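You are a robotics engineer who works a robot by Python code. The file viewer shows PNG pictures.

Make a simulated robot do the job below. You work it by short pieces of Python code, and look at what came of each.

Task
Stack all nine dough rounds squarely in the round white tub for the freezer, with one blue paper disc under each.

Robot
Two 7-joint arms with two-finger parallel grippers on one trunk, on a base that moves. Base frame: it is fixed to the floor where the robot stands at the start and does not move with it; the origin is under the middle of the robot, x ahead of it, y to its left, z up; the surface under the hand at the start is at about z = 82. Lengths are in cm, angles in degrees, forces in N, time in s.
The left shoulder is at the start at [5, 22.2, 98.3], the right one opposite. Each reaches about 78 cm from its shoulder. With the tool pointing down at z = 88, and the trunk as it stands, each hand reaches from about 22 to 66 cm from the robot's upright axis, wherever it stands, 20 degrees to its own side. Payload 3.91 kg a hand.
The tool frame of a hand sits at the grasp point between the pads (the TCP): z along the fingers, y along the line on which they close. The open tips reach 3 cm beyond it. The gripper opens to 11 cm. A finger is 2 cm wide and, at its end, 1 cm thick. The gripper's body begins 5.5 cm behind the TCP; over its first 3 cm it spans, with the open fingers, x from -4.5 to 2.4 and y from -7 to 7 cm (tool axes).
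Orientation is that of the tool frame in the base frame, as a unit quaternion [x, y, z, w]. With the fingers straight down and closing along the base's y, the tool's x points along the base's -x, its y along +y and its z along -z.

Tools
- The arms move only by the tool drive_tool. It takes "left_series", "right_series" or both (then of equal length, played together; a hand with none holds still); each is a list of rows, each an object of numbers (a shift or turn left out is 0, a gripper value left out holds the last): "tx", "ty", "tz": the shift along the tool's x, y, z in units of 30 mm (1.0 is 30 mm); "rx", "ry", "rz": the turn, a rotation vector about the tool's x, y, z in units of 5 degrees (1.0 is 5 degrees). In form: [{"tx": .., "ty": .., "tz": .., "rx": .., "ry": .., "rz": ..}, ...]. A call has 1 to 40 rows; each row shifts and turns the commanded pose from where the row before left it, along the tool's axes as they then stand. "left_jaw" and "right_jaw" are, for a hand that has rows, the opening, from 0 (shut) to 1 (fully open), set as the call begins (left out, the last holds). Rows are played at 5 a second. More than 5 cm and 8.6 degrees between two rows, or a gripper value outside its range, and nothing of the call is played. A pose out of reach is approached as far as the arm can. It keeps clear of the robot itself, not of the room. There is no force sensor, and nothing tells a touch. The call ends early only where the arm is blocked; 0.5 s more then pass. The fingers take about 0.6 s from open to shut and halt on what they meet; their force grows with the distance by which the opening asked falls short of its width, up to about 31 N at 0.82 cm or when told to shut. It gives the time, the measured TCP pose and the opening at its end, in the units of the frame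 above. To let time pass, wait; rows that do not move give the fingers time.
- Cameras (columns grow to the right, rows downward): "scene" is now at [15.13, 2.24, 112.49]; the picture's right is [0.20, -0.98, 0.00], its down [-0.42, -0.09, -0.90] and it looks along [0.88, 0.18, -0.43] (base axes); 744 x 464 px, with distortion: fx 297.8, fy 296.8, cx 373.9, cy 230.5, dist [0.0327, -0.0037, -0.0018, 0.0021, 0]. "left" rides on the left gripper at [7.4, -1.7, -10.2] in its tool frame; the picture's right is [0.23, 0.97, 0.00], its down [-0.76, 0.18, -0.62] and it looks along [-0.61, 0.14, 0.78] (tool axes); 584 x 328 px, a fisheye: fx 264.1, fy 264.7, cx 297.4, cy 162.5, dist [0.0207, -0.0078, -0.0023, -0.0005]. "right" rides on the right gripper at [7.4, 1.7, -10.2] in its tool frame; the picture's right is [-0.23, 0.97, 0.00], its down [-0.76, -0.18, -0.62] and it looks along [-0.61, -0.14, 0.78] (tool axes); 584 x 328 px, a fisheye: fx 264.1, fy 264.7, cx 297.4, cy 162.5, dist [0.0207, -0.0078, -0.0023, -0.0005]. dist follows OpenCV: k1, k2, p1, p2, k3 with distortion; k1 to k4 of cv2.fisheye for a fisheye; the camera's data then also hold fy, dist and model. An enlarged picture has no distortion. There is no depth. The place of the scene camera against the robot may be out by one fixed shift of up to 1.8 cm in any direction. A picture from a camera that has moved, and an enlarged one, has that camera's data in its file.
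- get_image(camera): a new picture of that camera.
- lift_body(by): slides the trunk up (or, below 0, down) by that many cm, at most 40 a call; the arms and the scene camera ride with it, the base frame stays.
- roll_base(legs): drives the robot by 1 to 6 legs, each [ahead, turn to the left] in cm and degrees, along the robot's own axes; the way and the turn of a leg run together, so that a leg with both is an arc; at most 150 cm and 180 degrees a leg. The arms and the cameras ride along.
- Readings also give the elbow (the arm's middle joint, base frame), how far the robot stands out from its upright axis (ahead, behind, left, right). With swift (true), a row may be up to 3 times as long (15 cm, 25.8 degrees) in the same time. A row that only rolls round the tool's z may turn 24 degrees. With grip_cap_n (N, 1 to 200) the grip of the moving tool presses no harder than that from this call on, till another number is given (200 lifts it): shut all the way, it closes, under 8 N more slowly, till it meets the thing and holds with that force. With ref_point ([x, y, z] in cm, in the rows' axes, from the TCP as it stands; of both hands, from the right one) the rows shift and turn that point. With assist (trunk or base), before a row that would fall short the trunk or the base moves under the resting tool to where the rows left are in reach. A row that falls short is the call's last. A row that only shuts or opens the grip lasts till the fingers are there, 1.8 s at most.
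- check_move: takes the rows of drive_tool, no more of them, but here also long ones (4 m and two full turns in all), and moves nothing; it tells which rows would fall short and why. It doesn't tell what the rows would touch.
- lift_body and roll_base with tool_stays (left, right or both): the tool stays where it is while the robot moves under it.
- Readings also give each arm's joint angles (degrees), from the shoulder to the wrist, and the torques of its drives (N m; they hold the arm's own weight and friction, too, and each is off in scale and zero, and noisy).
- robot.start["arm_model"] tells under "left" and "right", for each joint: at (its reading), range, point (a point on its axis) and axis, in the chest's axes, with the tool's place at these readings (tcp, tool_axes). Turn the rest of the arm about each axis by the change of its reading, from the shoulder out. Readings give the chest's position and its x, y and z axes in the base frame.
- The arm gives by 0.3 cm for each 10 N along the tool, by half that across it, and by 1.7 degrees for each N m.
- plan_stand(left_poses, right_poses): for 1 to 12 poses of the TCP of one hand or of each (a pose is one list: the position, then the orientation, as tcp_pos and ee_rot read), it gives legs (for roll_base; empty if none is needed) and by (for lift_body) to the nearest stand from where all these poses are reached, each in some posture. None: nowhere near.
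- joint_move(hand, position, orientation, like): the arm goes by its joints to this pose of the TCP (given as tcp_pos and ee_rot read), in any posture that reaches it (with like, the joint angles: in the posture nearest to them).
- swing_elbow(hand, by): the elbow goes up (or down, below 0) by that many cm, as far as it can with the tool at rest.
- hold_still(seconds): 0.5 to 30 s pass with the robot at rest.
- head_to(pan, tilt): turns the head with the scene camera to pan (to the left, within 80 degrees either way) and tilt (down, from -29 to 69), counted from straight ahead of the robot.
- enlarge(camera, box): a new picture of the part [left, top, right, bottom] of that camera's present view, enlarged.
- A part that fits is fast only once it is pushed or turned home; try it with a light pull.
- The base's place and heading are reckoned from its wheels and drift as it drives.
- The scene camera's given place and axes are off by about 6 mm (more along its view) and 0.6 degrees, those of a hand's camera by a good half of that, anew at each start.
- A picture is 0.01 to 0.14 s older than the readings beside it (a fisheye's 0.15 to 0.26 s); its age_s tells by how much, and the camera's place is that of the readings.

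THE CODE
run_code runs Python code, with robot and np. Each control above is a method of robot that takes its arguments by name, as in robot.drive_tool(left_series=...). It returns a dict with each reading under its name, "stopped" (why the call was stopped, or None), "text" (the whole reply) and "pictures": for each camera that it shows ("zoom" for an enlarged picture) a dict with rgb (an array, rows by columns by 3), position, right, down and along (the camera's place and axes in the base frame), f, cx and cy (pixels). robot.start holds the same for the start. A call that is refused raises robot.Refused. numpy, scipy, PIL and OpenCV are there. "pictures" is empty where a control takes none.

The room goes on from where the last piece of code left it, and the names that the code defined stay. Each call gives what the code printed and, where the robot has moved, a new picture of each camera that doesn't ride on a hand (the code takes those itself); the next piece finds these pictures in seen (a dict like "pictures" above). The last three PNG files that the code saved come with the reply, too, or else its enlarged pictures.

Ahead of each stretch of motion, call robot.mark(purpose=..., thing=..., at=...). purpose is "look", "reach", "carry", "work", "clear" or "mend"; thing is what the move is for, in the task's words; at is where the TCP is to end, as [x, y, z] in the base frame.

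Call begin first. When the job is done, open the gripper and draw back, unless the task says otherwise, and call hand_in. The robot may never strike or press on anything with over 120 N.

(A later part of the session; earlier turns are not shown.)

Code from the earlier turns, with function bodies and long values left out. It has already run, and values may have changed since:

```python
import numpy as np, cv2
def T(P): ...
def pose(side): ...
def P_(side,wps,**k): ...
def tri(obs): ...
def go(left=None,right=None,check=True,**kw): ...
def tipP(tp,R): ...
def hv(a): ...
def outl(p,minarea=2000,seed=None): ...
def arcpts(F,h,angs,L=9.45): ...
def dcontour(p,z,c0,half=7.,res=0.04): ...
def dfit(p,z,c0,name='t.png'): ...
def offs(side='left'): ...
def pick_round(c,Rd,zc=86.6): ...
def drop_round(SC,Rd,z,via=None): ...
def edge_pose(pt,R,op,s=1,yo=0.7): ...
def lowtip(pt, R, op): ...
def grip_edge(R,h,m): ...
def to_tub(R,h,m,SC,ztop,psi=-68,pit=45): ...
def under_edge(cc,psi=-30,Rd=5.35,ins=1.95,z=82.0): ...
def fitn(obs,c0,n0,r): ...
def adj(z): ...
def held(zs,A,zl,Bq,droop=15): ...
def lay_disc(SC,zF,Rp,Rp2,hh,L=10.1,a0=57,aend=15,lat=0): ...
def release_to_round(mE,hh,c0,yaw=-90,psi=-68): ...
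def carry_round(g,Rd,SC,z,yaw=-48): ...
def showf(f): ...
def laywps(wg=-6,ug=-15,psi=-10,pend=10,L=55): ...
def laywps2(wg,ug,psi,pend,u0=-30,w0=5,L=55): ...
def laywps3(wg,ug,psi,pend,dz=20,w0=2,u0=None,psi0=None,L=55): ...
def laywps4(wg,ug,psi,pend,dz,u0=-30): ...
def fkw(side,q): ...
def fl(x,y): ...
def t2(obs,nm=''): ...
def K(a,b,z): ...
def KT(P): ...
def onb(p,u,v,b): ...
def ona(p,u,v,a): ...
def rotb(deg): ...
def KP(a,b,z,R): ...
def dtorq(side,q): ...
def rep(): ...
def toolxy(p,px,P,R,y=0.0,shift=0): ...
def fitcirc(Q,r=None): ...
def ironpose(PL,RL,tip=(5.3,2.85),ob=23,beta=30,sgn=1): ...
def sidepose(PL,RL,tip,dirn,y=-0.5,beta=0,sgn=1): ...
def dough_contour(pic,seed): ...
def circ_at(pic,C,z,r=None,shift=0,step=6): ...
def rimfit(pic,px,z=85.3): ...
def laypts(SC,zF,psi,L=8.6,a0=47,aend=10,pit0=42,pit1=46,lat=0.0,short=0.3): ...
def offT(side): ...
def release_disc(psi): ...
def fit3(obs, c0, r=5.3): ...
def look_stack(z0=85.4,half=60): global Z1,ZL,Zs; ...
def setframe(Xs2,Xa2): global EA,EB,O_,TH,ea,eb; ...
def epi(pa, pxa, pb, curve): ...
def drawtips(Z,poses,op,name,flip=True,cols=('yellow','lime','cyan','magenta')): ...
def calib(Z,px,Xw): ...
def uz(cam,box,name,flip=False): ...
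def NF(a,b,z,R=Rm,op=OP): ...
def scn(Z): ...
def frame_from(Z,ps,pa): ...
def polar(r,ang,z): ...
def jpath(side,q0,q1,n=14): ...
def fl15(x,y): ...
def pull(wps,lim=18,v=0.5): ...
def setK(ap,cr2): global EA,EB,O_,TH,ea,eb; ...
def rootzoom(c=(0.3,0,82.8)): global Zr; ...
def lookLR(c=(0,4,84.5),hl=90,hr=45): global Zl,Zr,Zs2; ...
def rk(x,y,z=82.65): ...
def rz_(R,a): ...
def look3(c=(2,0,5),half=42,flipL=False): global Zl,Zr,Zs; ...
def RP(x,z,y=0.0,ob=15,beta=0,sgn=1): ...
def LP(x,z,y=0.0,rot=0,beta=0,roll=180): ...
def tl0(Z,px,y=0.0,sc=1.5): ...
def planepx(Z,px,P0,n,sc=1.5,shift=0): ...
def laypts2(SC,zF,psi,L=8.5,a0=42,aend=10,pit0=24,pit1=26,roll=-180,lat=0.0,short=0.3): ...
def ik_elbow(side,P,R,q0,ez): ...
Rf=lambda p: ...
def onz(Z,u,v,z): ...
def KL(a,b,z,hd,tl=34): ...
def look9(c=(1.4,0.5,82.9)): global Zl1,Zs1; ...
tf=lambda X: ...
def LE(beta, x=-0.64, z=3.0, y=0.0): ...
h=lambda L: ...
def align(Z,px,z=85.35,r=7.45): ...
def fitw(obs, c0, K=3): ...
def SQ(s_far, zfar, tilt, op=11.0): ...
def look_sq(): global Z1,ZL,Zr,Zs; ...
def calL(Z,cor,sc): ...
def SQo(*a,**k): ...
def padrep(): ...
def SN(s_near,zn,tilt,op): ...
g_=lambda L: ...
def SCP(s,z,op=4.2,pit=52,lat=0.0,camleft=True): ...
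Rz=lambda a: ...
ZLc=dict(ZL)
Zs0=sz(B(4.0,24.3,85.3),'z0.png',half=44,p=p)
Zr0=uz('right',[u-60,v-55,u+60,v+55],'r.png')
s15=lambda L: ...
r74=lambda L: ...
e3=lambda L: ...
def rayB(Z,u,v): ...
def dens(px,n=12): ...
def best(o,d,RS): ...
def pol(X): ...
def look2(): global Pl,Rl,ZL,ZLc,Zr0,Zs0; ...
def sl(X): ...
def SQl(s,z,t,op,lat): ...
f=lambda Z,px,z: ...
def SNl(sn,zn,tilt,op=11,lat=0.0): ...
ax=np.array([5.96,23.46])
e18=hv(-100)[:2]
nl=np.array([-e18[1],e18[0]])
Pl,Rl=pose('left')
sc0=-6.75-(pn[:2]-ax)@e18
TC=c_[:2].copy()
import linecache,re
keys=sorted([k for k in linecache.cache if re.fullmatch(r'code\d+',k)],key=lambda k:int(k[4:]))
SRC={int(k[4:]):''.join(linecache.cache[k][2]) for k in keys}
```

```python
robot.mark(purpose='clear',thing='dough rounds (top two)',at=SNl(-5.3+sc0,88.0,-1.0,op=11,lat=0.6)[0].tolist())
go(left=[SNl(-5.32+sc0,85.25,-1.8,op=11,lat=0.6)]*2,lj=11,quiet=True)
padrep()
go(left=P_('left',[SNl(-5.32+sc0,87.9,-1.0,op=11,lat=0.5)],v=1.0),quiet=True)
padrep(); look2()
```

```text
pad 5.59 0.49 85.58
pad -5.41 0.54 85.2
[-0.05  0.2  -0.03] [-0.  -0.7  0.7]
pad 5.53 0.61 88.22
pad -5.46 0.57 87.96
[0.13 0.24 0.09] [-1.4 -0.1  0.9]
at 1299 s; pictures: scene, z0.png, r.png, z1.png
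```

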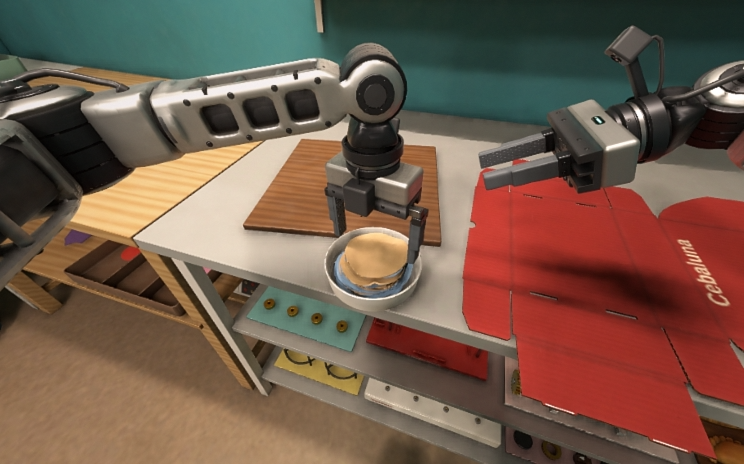

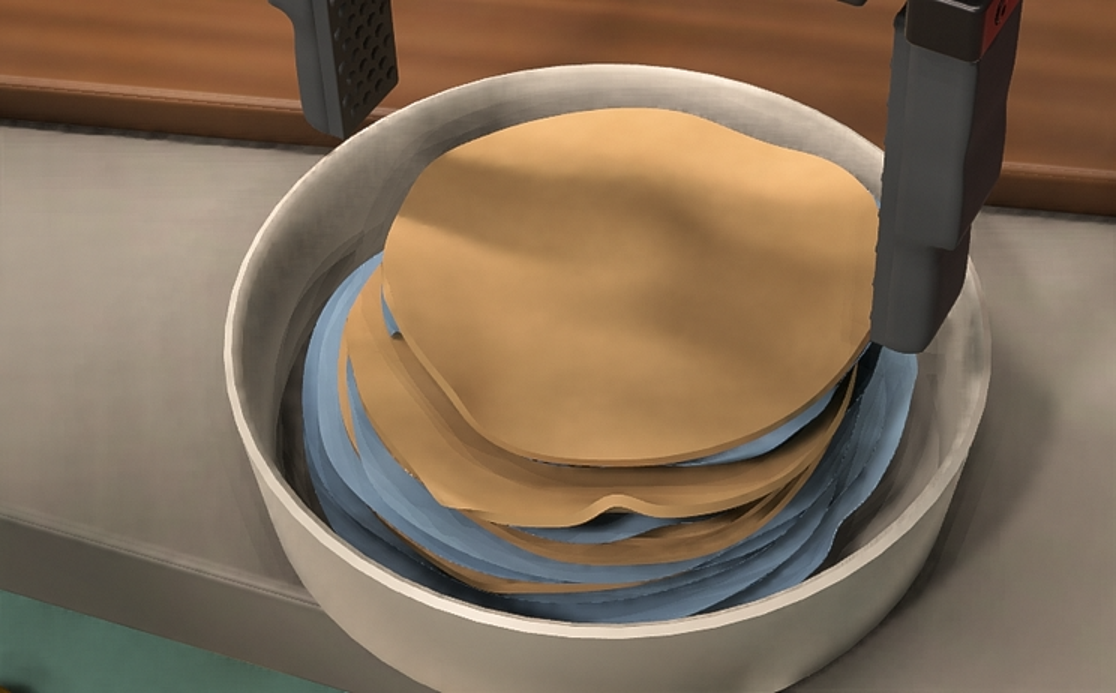

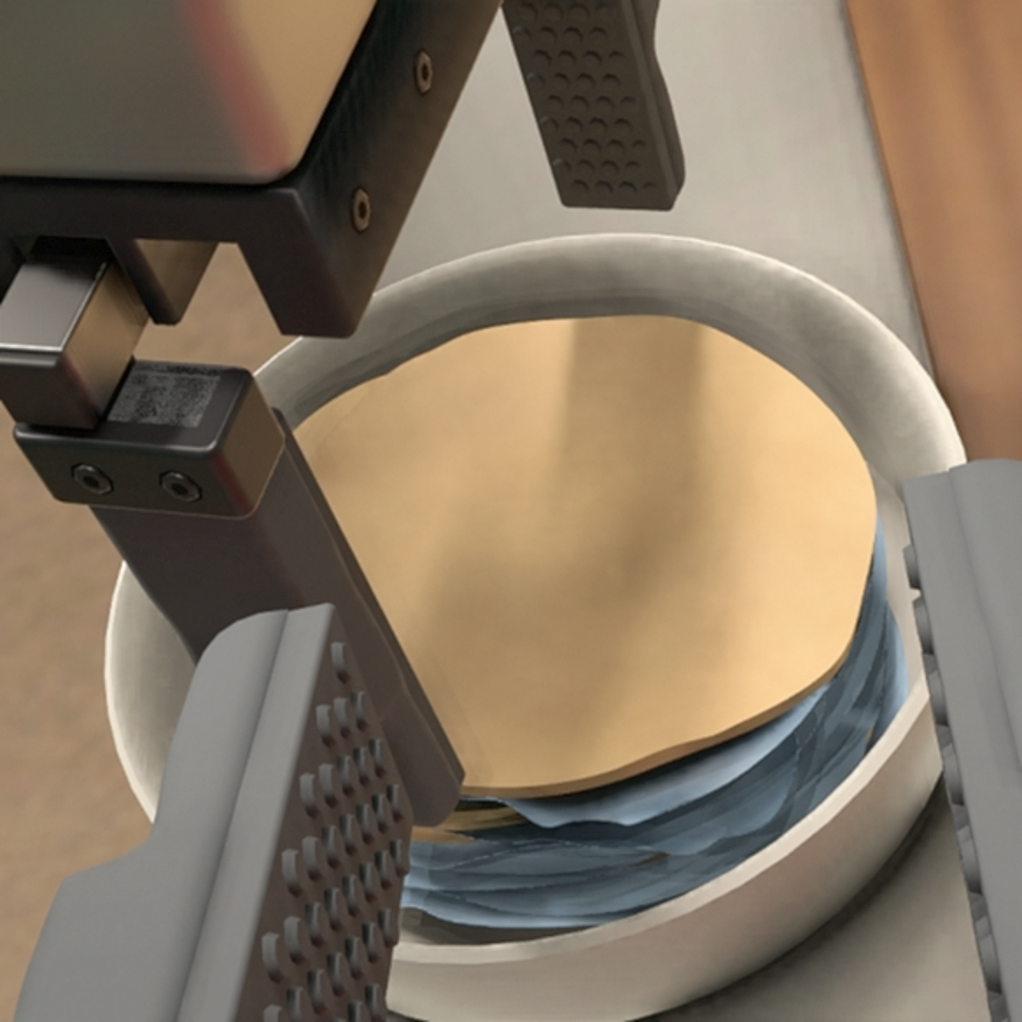

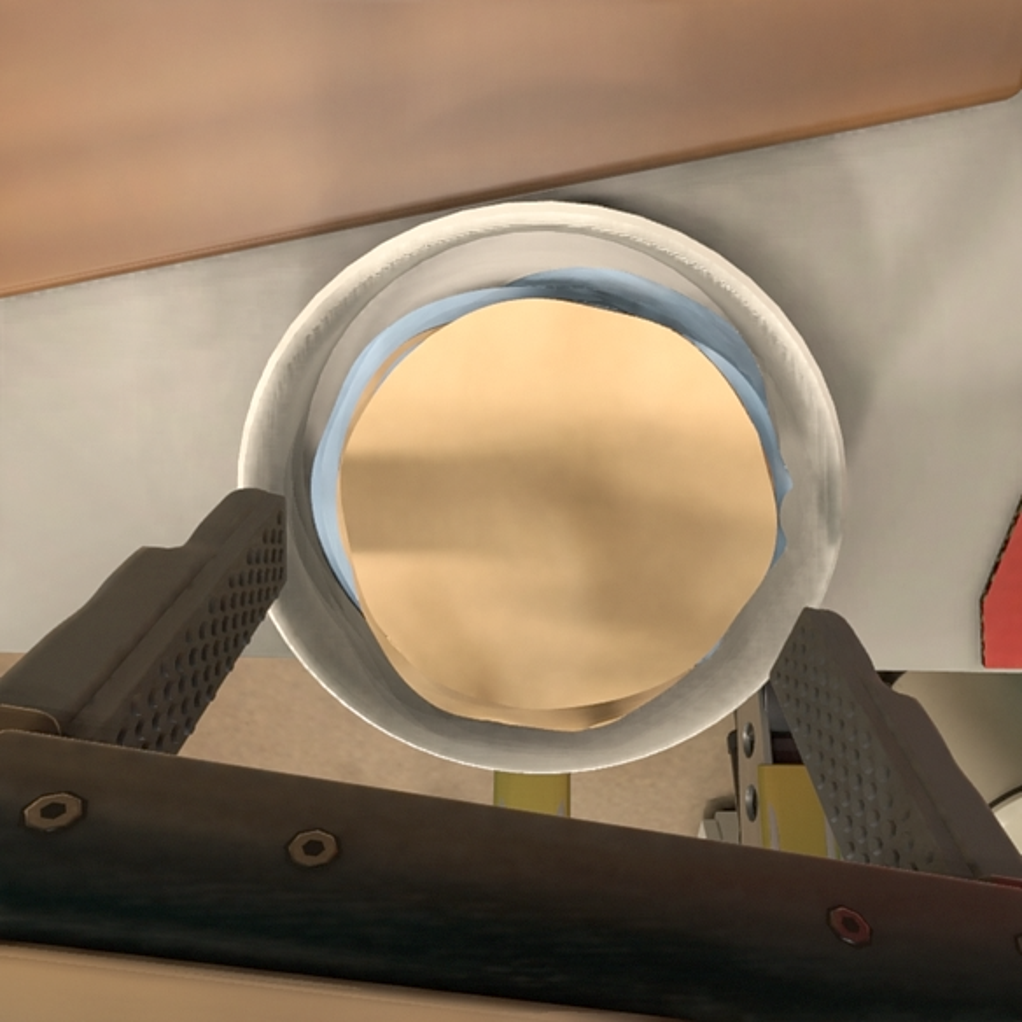

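```python
rl15=r74([(238,480),(250,400),(285,335),(340,270),(410,228),(480,206),(545,201),(620,212),(700,246),(770,305),(822,380),(845,460),(843,540),(820,600),(750,695),(660,752),(560,772),(460,764),(380,735),(310,680),(272,620)])
c_=fitcirc(np.array([onz(ZLc,u,v,85.35)[:2] for u,v in rl15]))[0]; print(c_); TC=c_[:2].copy()
rs=s15([(224,358),(239,275),(280,205),(400,110),(500,75),(600,65),(700,74),(800,108),(965,260),(991,360),(974,445),(916,528),(826,589),(728,623),(598,638),(488,626),(388,589),(300,526),(242,443)])
RR_=r74([(104,690),(114,750),(150,815),(112,600),(380,292),(480,254),(600,233),(680,238),(780,262),(860,305),(930,380),(960,450),(922,708),(855,795),(765,865),(655,925),(535,958),(420,963)])
As=align(Zs0,rs,z=85.35,r=7.38); Al=align(ZLc,rl15,z=85.35,r=7.38); Ar=align(Zr0,RR_,z=85.35,r=7.38)
r8l=r74([(360,610),(385,660),(420,698),(455,715),(520,724),(570,731),(605,725),(640,707),(675,682)])
r8s=s15([(380,268),(360,300),(347,340),(358,390),(385,445),(415,480),(442,506),(500,522),(560,521),(590,510),(615,496),(655,511),(700,510),(760,485),(810,445),(845,395),(856,368)])
RS=[rayB(As,*p) for p in dens(r8s)]
for p_ in r8l: dist,X=best(*rayB(Al,*p_),RS); print(round(dist,2),[float(x) for x in pol(X)])
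f8=fitw([(Al,r8l),(As,r8s)],[5.4,23.2,85.6],K=3); print('r8',f8[0][:4],f8[0][:2]-TC,f8[2])
r9l=r74([(341,490),(350,430),(385,375),(440,328),(500,302),(540,298),(620,311),(690,340),(740,395),(770,470),(778,530),(765,585),(720,645),(670,683),(600,703),(520,708),(450,692),(395,655),(358,590)])
r9s=s15([(383,262),(398,210),(430,165),(490,132),(560,115),(640,107),(700,118),(770,145),(830,160),(870,190),(860,355),(800,408),(740,440),(680,458),(600,461),(520,455),(475,430),(440,378),(400,320)])
r9r=r74([(310,425),(385,377),(450,340),(510,323),(590,317),(680,317),(740,340),(810,390),(858,445),(877,510),(865,590),(845,650),(800,690),(740,725),(660,752),(590,778),(520,787),(470,785)])
f9=fitw([(Ar,r9r),(Al,r9l),(As,r9s)],[6.4,23.0,86.0],K=3); print('r9',f9[0][:4],f9[0][:2]-TC,f9[2]); 
for X in f9[1]: print([float(x) for x in pol(X)],end=' ')
print()
```

```text
[ 5.64 23.27  7.43]
[ 0.79 -0.42 -0.2 ] 0.05
[-0.05 -0.   -0.1 ] 0.05
[ 0.15 -0.15 -0.04] 0.03
0.04 [106.0, 4.83, 85.65]
0.01 [124.0, 5.0, 85.75]
0.02 [141.0, 5.18, 85.83]
0.0 [154.0, 5.32, 85.63]
0.04 [175.0, 5.29, 85.37]
0.02 [191.0, 5.21, 85.8]
0.01 [203.0, 5.01, 86.07]
0.02 [215.0, 5.14, 85.71]
0.02 [229.0, 5.09, 85.62]
r8 [ 5.53 23.21 85.67  5.  ] [-0.11 -0.06] 0.1
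r9 [ 6.56 23.01 86.16  4.97] [ 0.92 -0.26] 0.09
[357.0, 5.97, 85.5] [23.0, 5.71, 85.6] [50.0, 5.24, 85.9] [78.0, 4.73, 86.2] [111.0, 4.31, 86.4] [147.0, 4.1, 86.4] [184.0, 4.15, 86.2] [219.0, 4.42, 86.1] [251.0, 4.83, 86.5] [281.0, 5.26, 86.8] [306.0, 5.67, 86.5] [332.0, 5.95, 85.9] 
at 1299 s; pictures: none, as the robot has not moved
```

```python
robot.mark(purpose='mend',thing='dough round (square the ninth)',at=SNl(-4.4,85.95,-2.0,op=9.6,lat=-0.25)[0].tolist())
go(left=P_('left',[SNl(-5.05,85.95,-2.0,op=11,lat=0.66)],v=0.8),quiet=True)
padrep(); look2()
```

```text
pad 5.77 0.72 86.31
pad -5.23 0.67 85.93
[ 0.06  0.17 -0.02] [-1.4  0.1  2.1]
at 1300 s; pictures: scene, z0.png, r.png, z1.png
```

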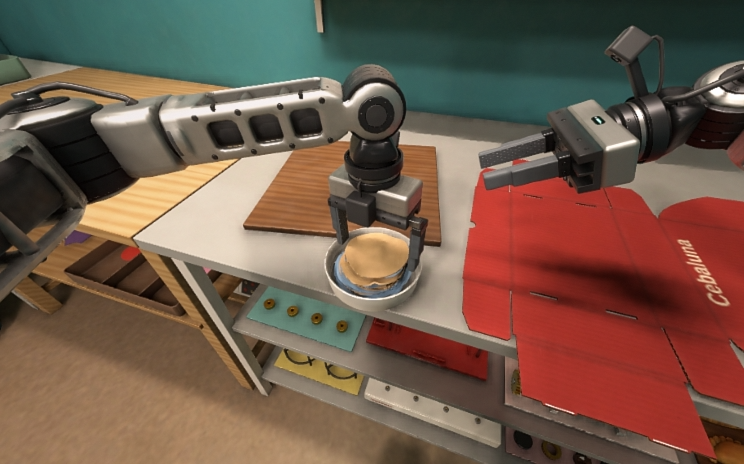

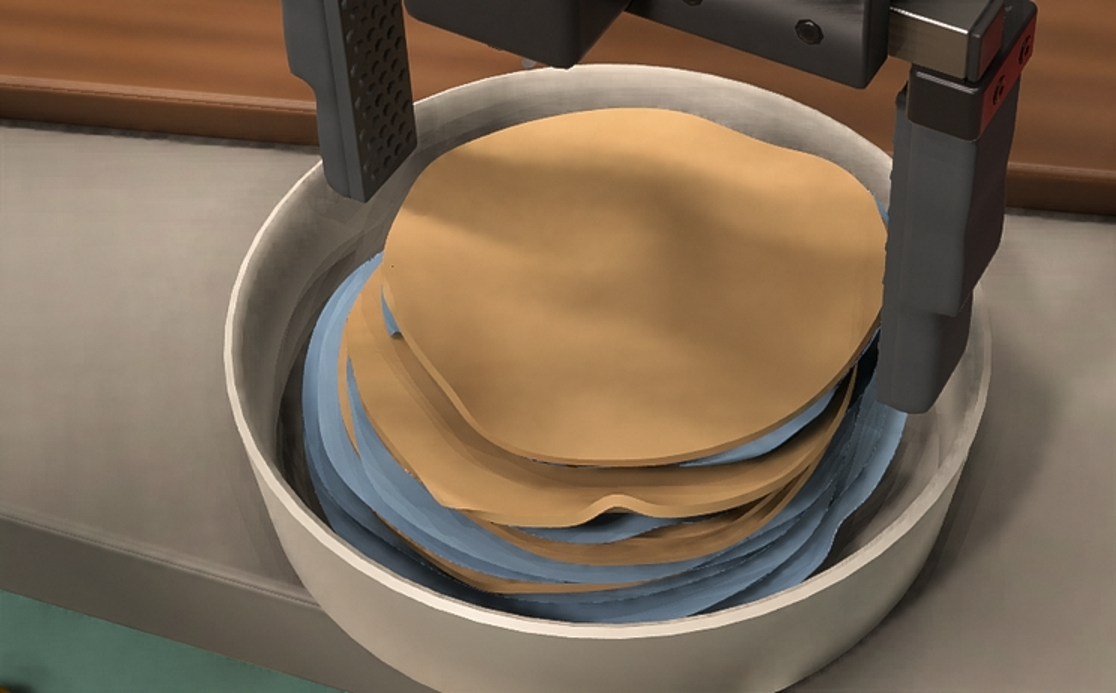

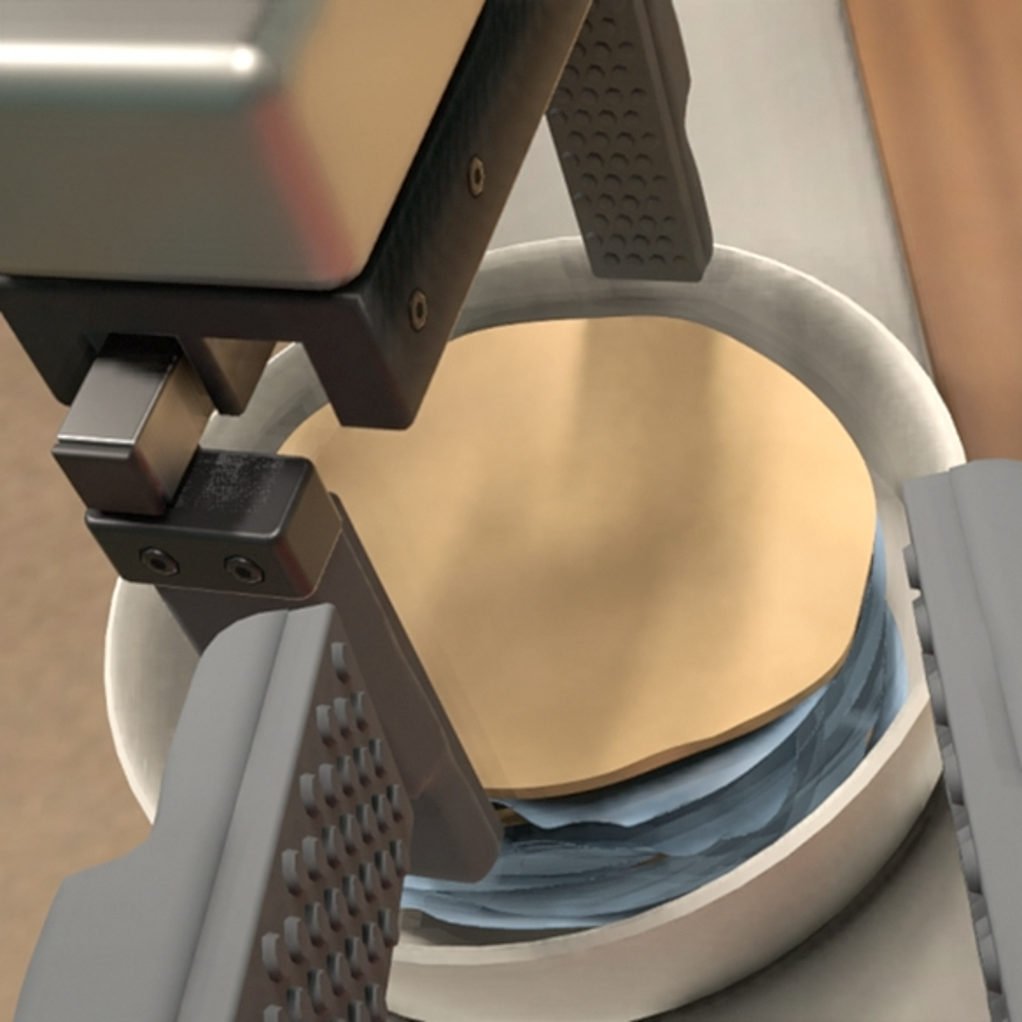

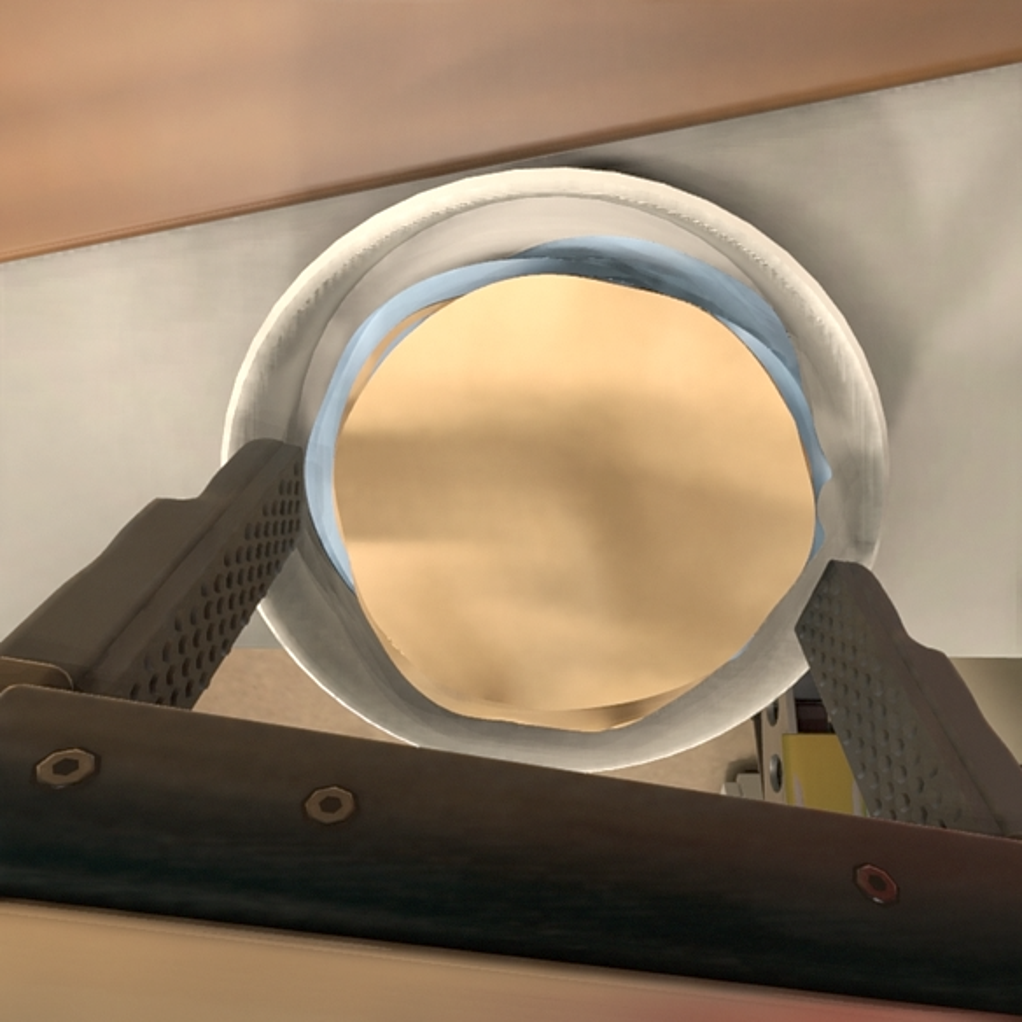

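```python
As=align(Zs0,rs,z=85.35,r=7.38); Ar=align(Zr0,RR_,z=85.35,r=7.38)
for a,b in (((365,201),(595,277)),((417,148),(700,281))):
    X,e=tri([(As,*s15([a])[0]),(Ar,*r74([b])[0])]); print(sl(T(X)),e)
RS=[rayB(As,*p) for p in dens(s15([(383,290),(383,262),(398,210),(430,165),(490,132),(560,115)]))]
for p_ in r74([(450,340),(510,323),(590,317),(640,316),(680,317),(740,340)]): dist,X=best(*rayB(Ar,*p_),RS); print('r9',round(dist,2),sl(X))
print([sl(T(Pl+Rl@np.array([x,y,3.0]))) for x in (-1,1) for y in (-5.5,5.5)])
for z in (85.6,85.9,86.2): print(z,sl(onz(Ar,*r74([(640,316)])[0],z)),sl(onz(As,*s15([(398,210)])[0],z)),sl(onz(ZLc,*r74([(335,490)])[0],z)))
```

```text
[ 0.78 -0.42 -0.2 ] 0.05
[ 0.15 -0.16 -0.03] 0.03
[-5.44 -0.17 86.19] [[-1.2, -1.7], [-0.7, 2.1]]
[-5.44  1.71 86.14] [[-2.2, -3.2], [-1.2, 4.0]]
r9 0.01 [-3.65 -2.2  86.48]
r9 0.02 [-4.13 -1.25 86.46]
r9 0.0 [-4.7  -0.05 86.1 ]
r9 0.01 [-4.76  0.85 86.13]
r9 0.03 [-4.94  1.49 85.97]
r9 0.01 [-4.85  2.51 85.6 ]
[array([-5.46, -0.05, 85.93]), array([ 5.53, -0.  , 86.31]), array([-5.47,  1.95, 85.94]), array([ 5.52,  2.  , 86.31])]
85.6 [-5.25  0.59 85.6 ] [-5.    0.36 85.6 ] [-4.8   0.92 85.6 ]
85.9 [-4.97  0.74 85.9 ] [-4.82  0.12 85.9 ] [-4.73  1.08 85.9 ]
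86.2 [-4.69  0.89 86.2 ] [-4.65 -0.13 86.2 ] [-4.67  1.24 86.2 ]
at 1300 s; pictures: none, as the robot has not moved
```

```python
go(left=P_('left',[SNl(-4.98,85.5,-2.7,op=11,lat=0.6)],v=0.4,va=1),quiet=True)
go(left=[SNl(-4.58,85.5,-2.7,op=10.2,lat=0.6)],lj=10.2,quiet=True)
go(left=[SNl(-4.25,85.52,-2.7,op=9.55,lat=0.6)],lj=9.55,quiet=True)
padrep(); look2()
```

```text
pad 4.98 0.79 85.97
pad -4.53 0.75 85.51
[ 0.21  0.26 -0.  ] [ 0.3 -0.9  0.5]
at 1302 s; pictures: scene, z0.png, r.png, z1.png
```

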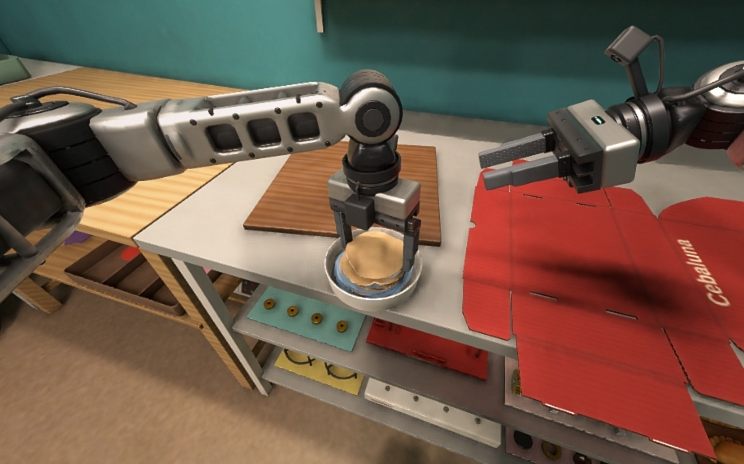

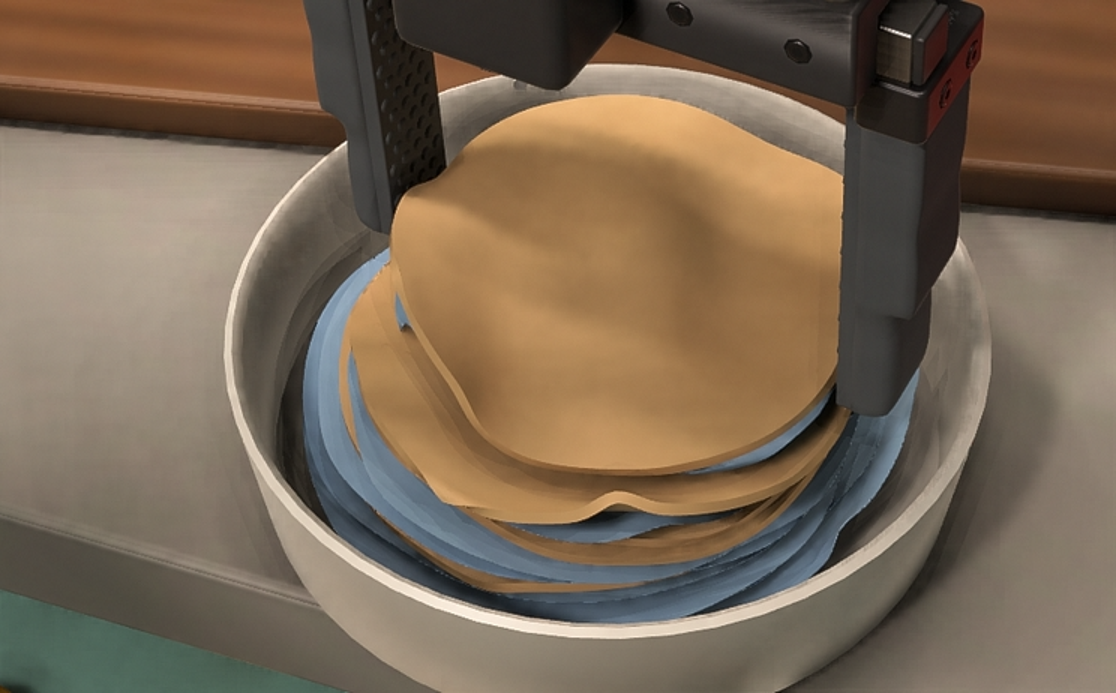

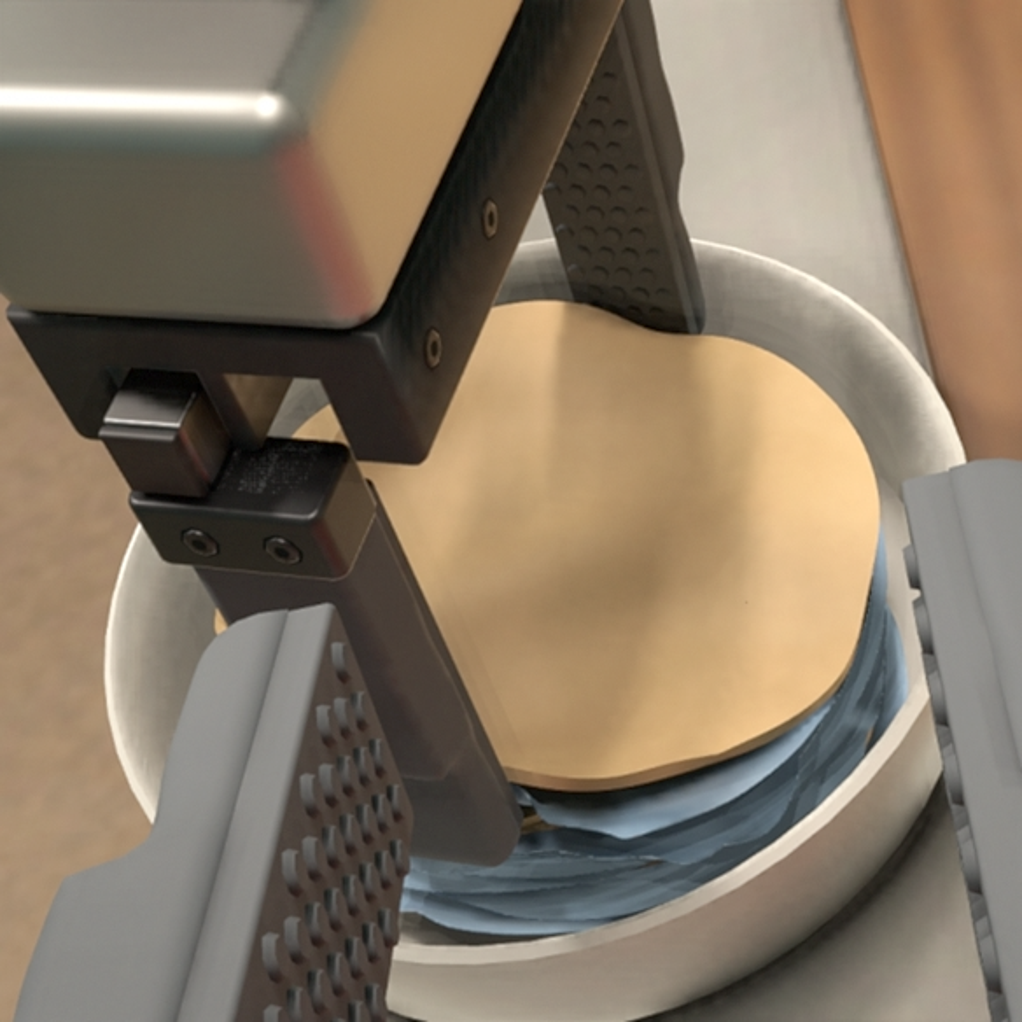

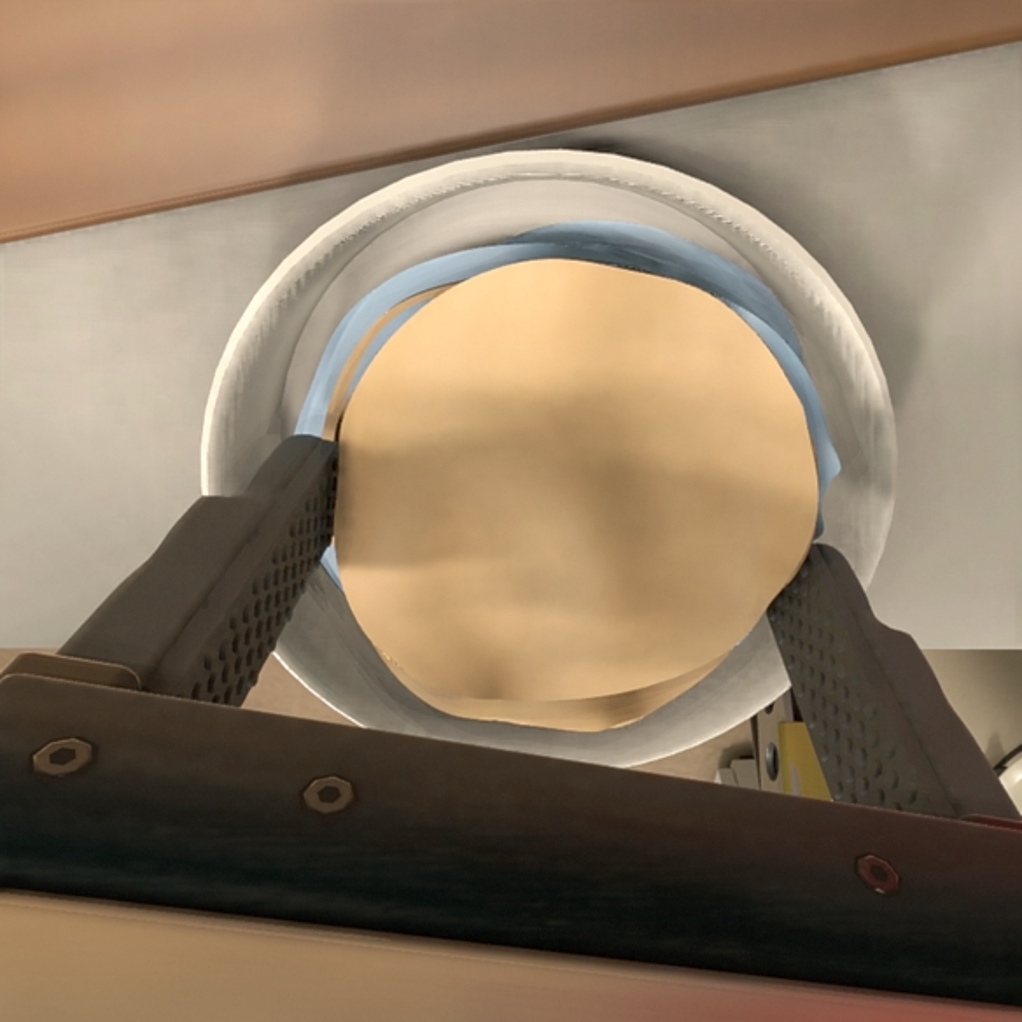

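```python
go(left=P_('left',[SNl(-4.25,85.75,-2.7,op=9.55,lat=0.45),SNl(-4.3,85.8,-2.7,op=9.55,lat=-0.25)],v=0.25,va=1,blend=0.1),quiet=True)
padrep(); look2()
```

```text
pad 5.11 -0.33 86.27
pad -4.38 -0.36 85.82
[-0.08  0.13  0.02] [ 0.7 -1.5  1. ]
at 1304 s; pictures: scene, z0.png, r.png, z1.png
```

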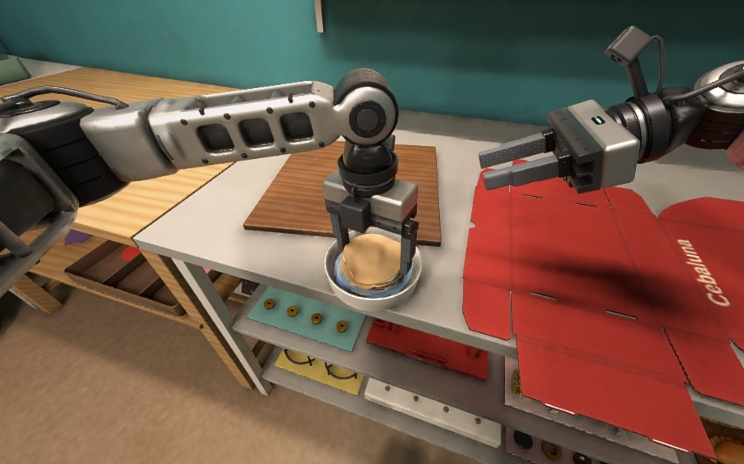

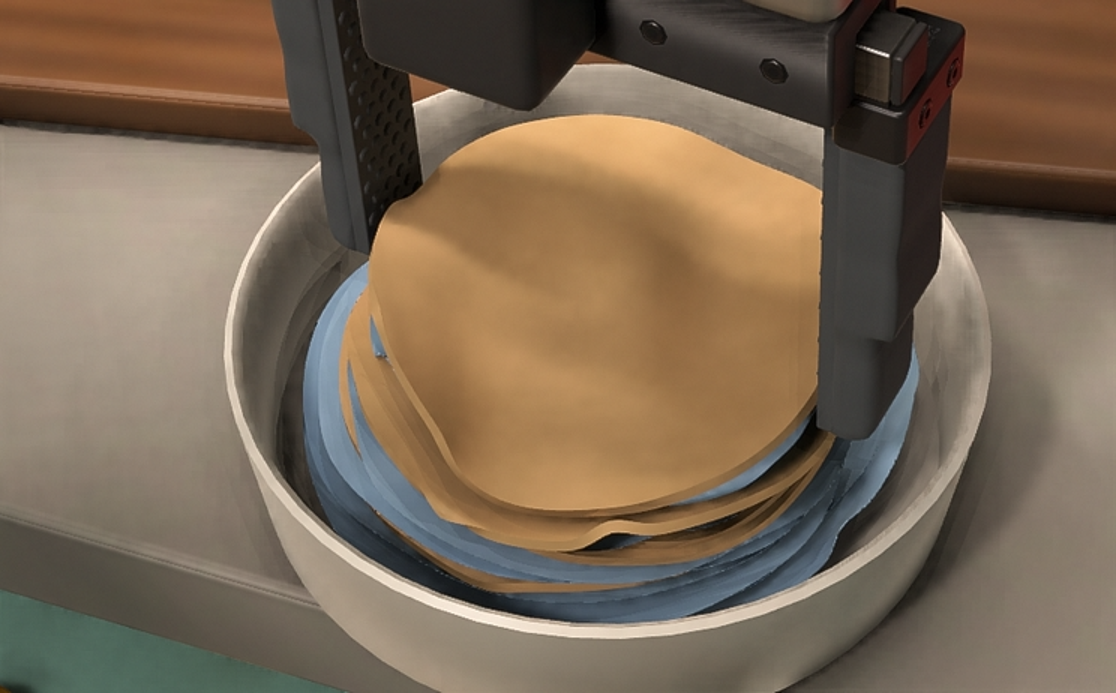

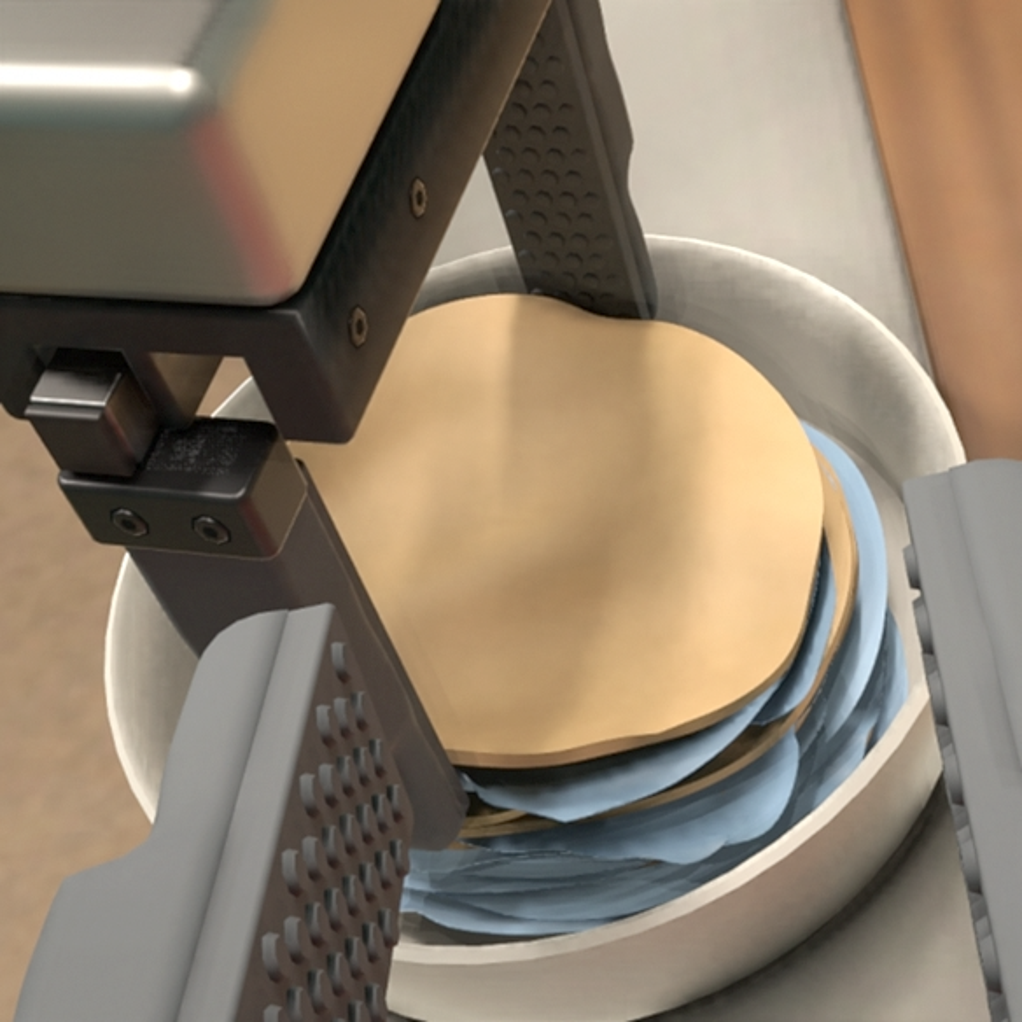

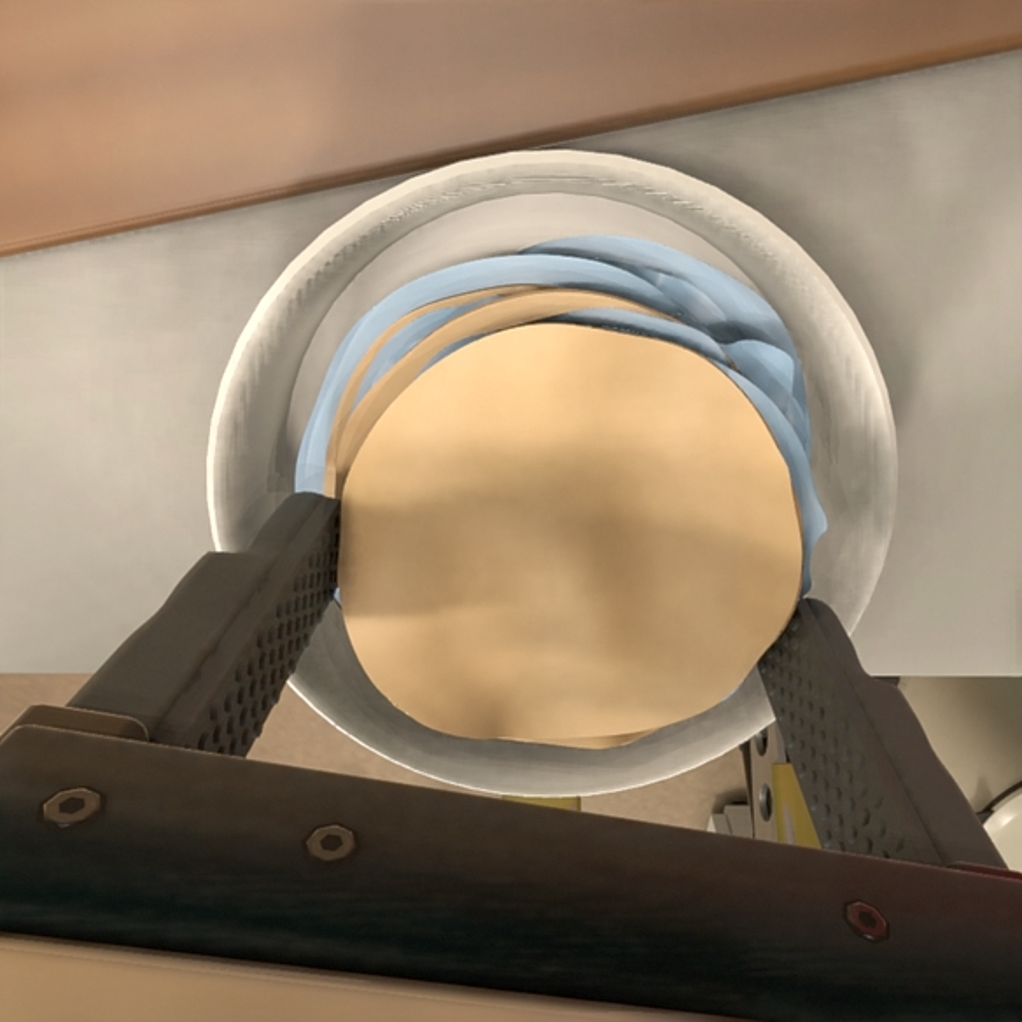

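```python
go(left=P_('left',[SNl(-4.35,85.5,-2.7,op=9.55,lat=-0.2),SNl(-4.38,85.5,-2.7,op=9.55,lat=0.08)],v=0.25,va=1,blend=0.05),quiet=True)
padrep(); look2()
```

```text
pad 4.94 0.08 86.08
pad -4.56 0.04 85.63
[0.01 0.2  0.13] [-0.3 -1.7  0.2]
at 1305 s; pictures: scene, z0.png, r.png, z1.png
```

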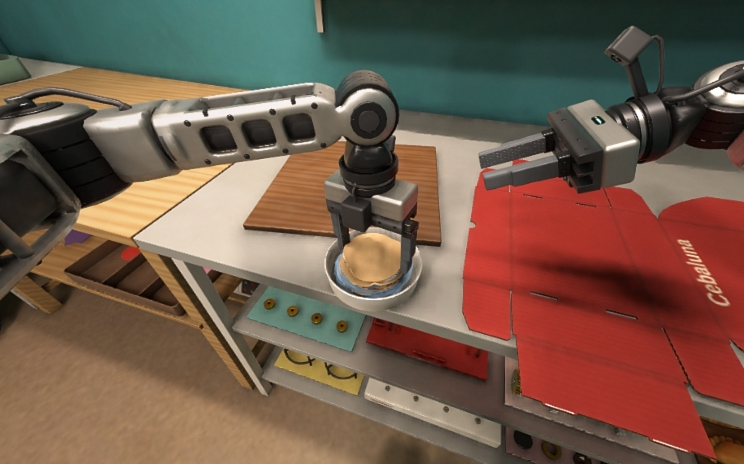

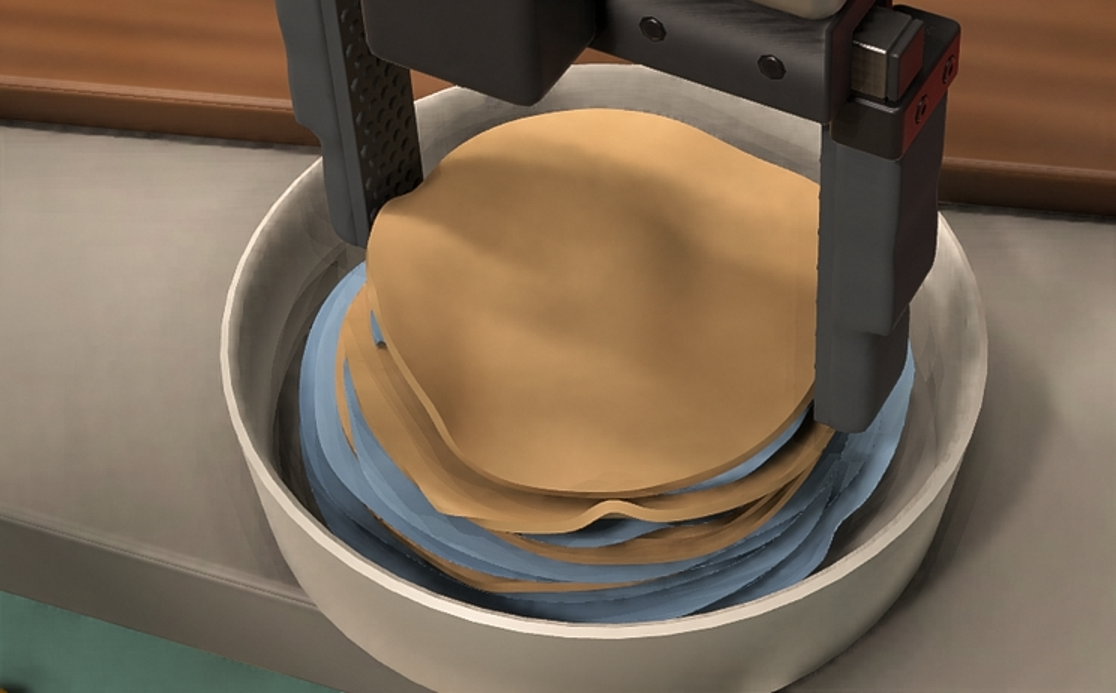

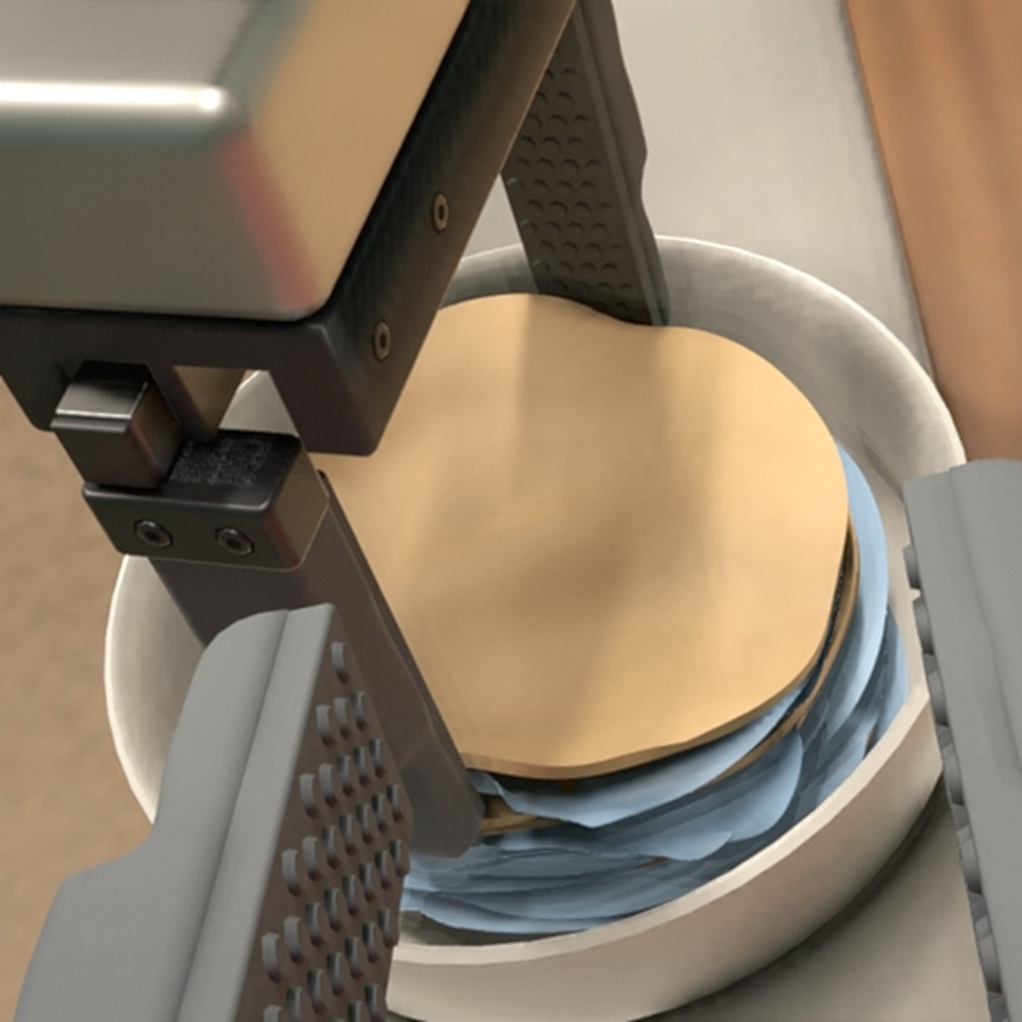

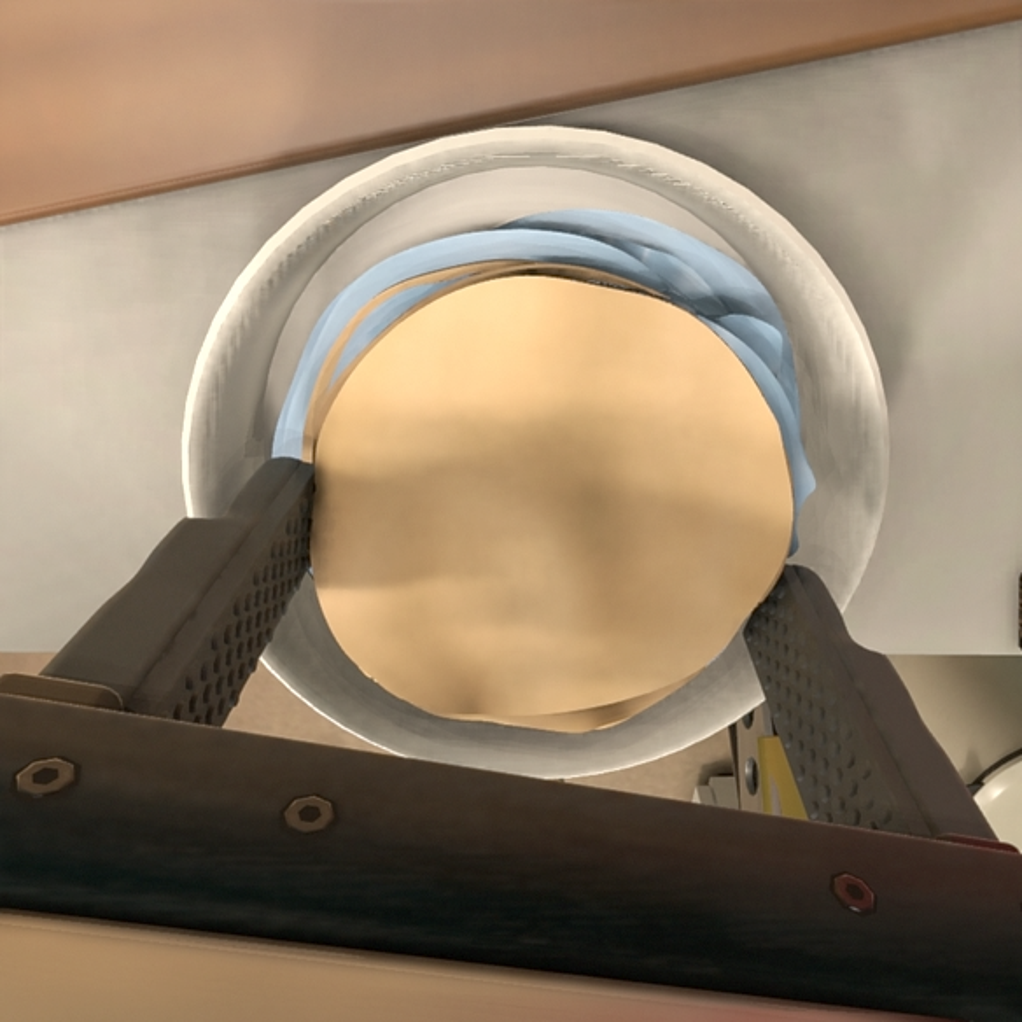

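```python
robot.mark(purpose='clear',thing='dough rounds (stack)',at=SNl(-5.1,90.0,0,op=11,lat=0.0)[0].tolist())
go(left=[SNl(-5.1,85.55,-2.7,op=11,lat=0.08)]*2,lj=11,quiet=True)
go(left=P_('left',[SNl(-5.1,89.5,-1.0,op=11,lat=0.0)],v=1.3),quiet=True)
padrep(); look2()
```

```text
pad 5.72 -0.03 89.68
pad -5.29 -0.05 89.46
[-0.02  0.2  -0.03] [-1.7  0.5  1.4]
at 1307 s; pictures: scene, z0.png, r.png, z1.png
```

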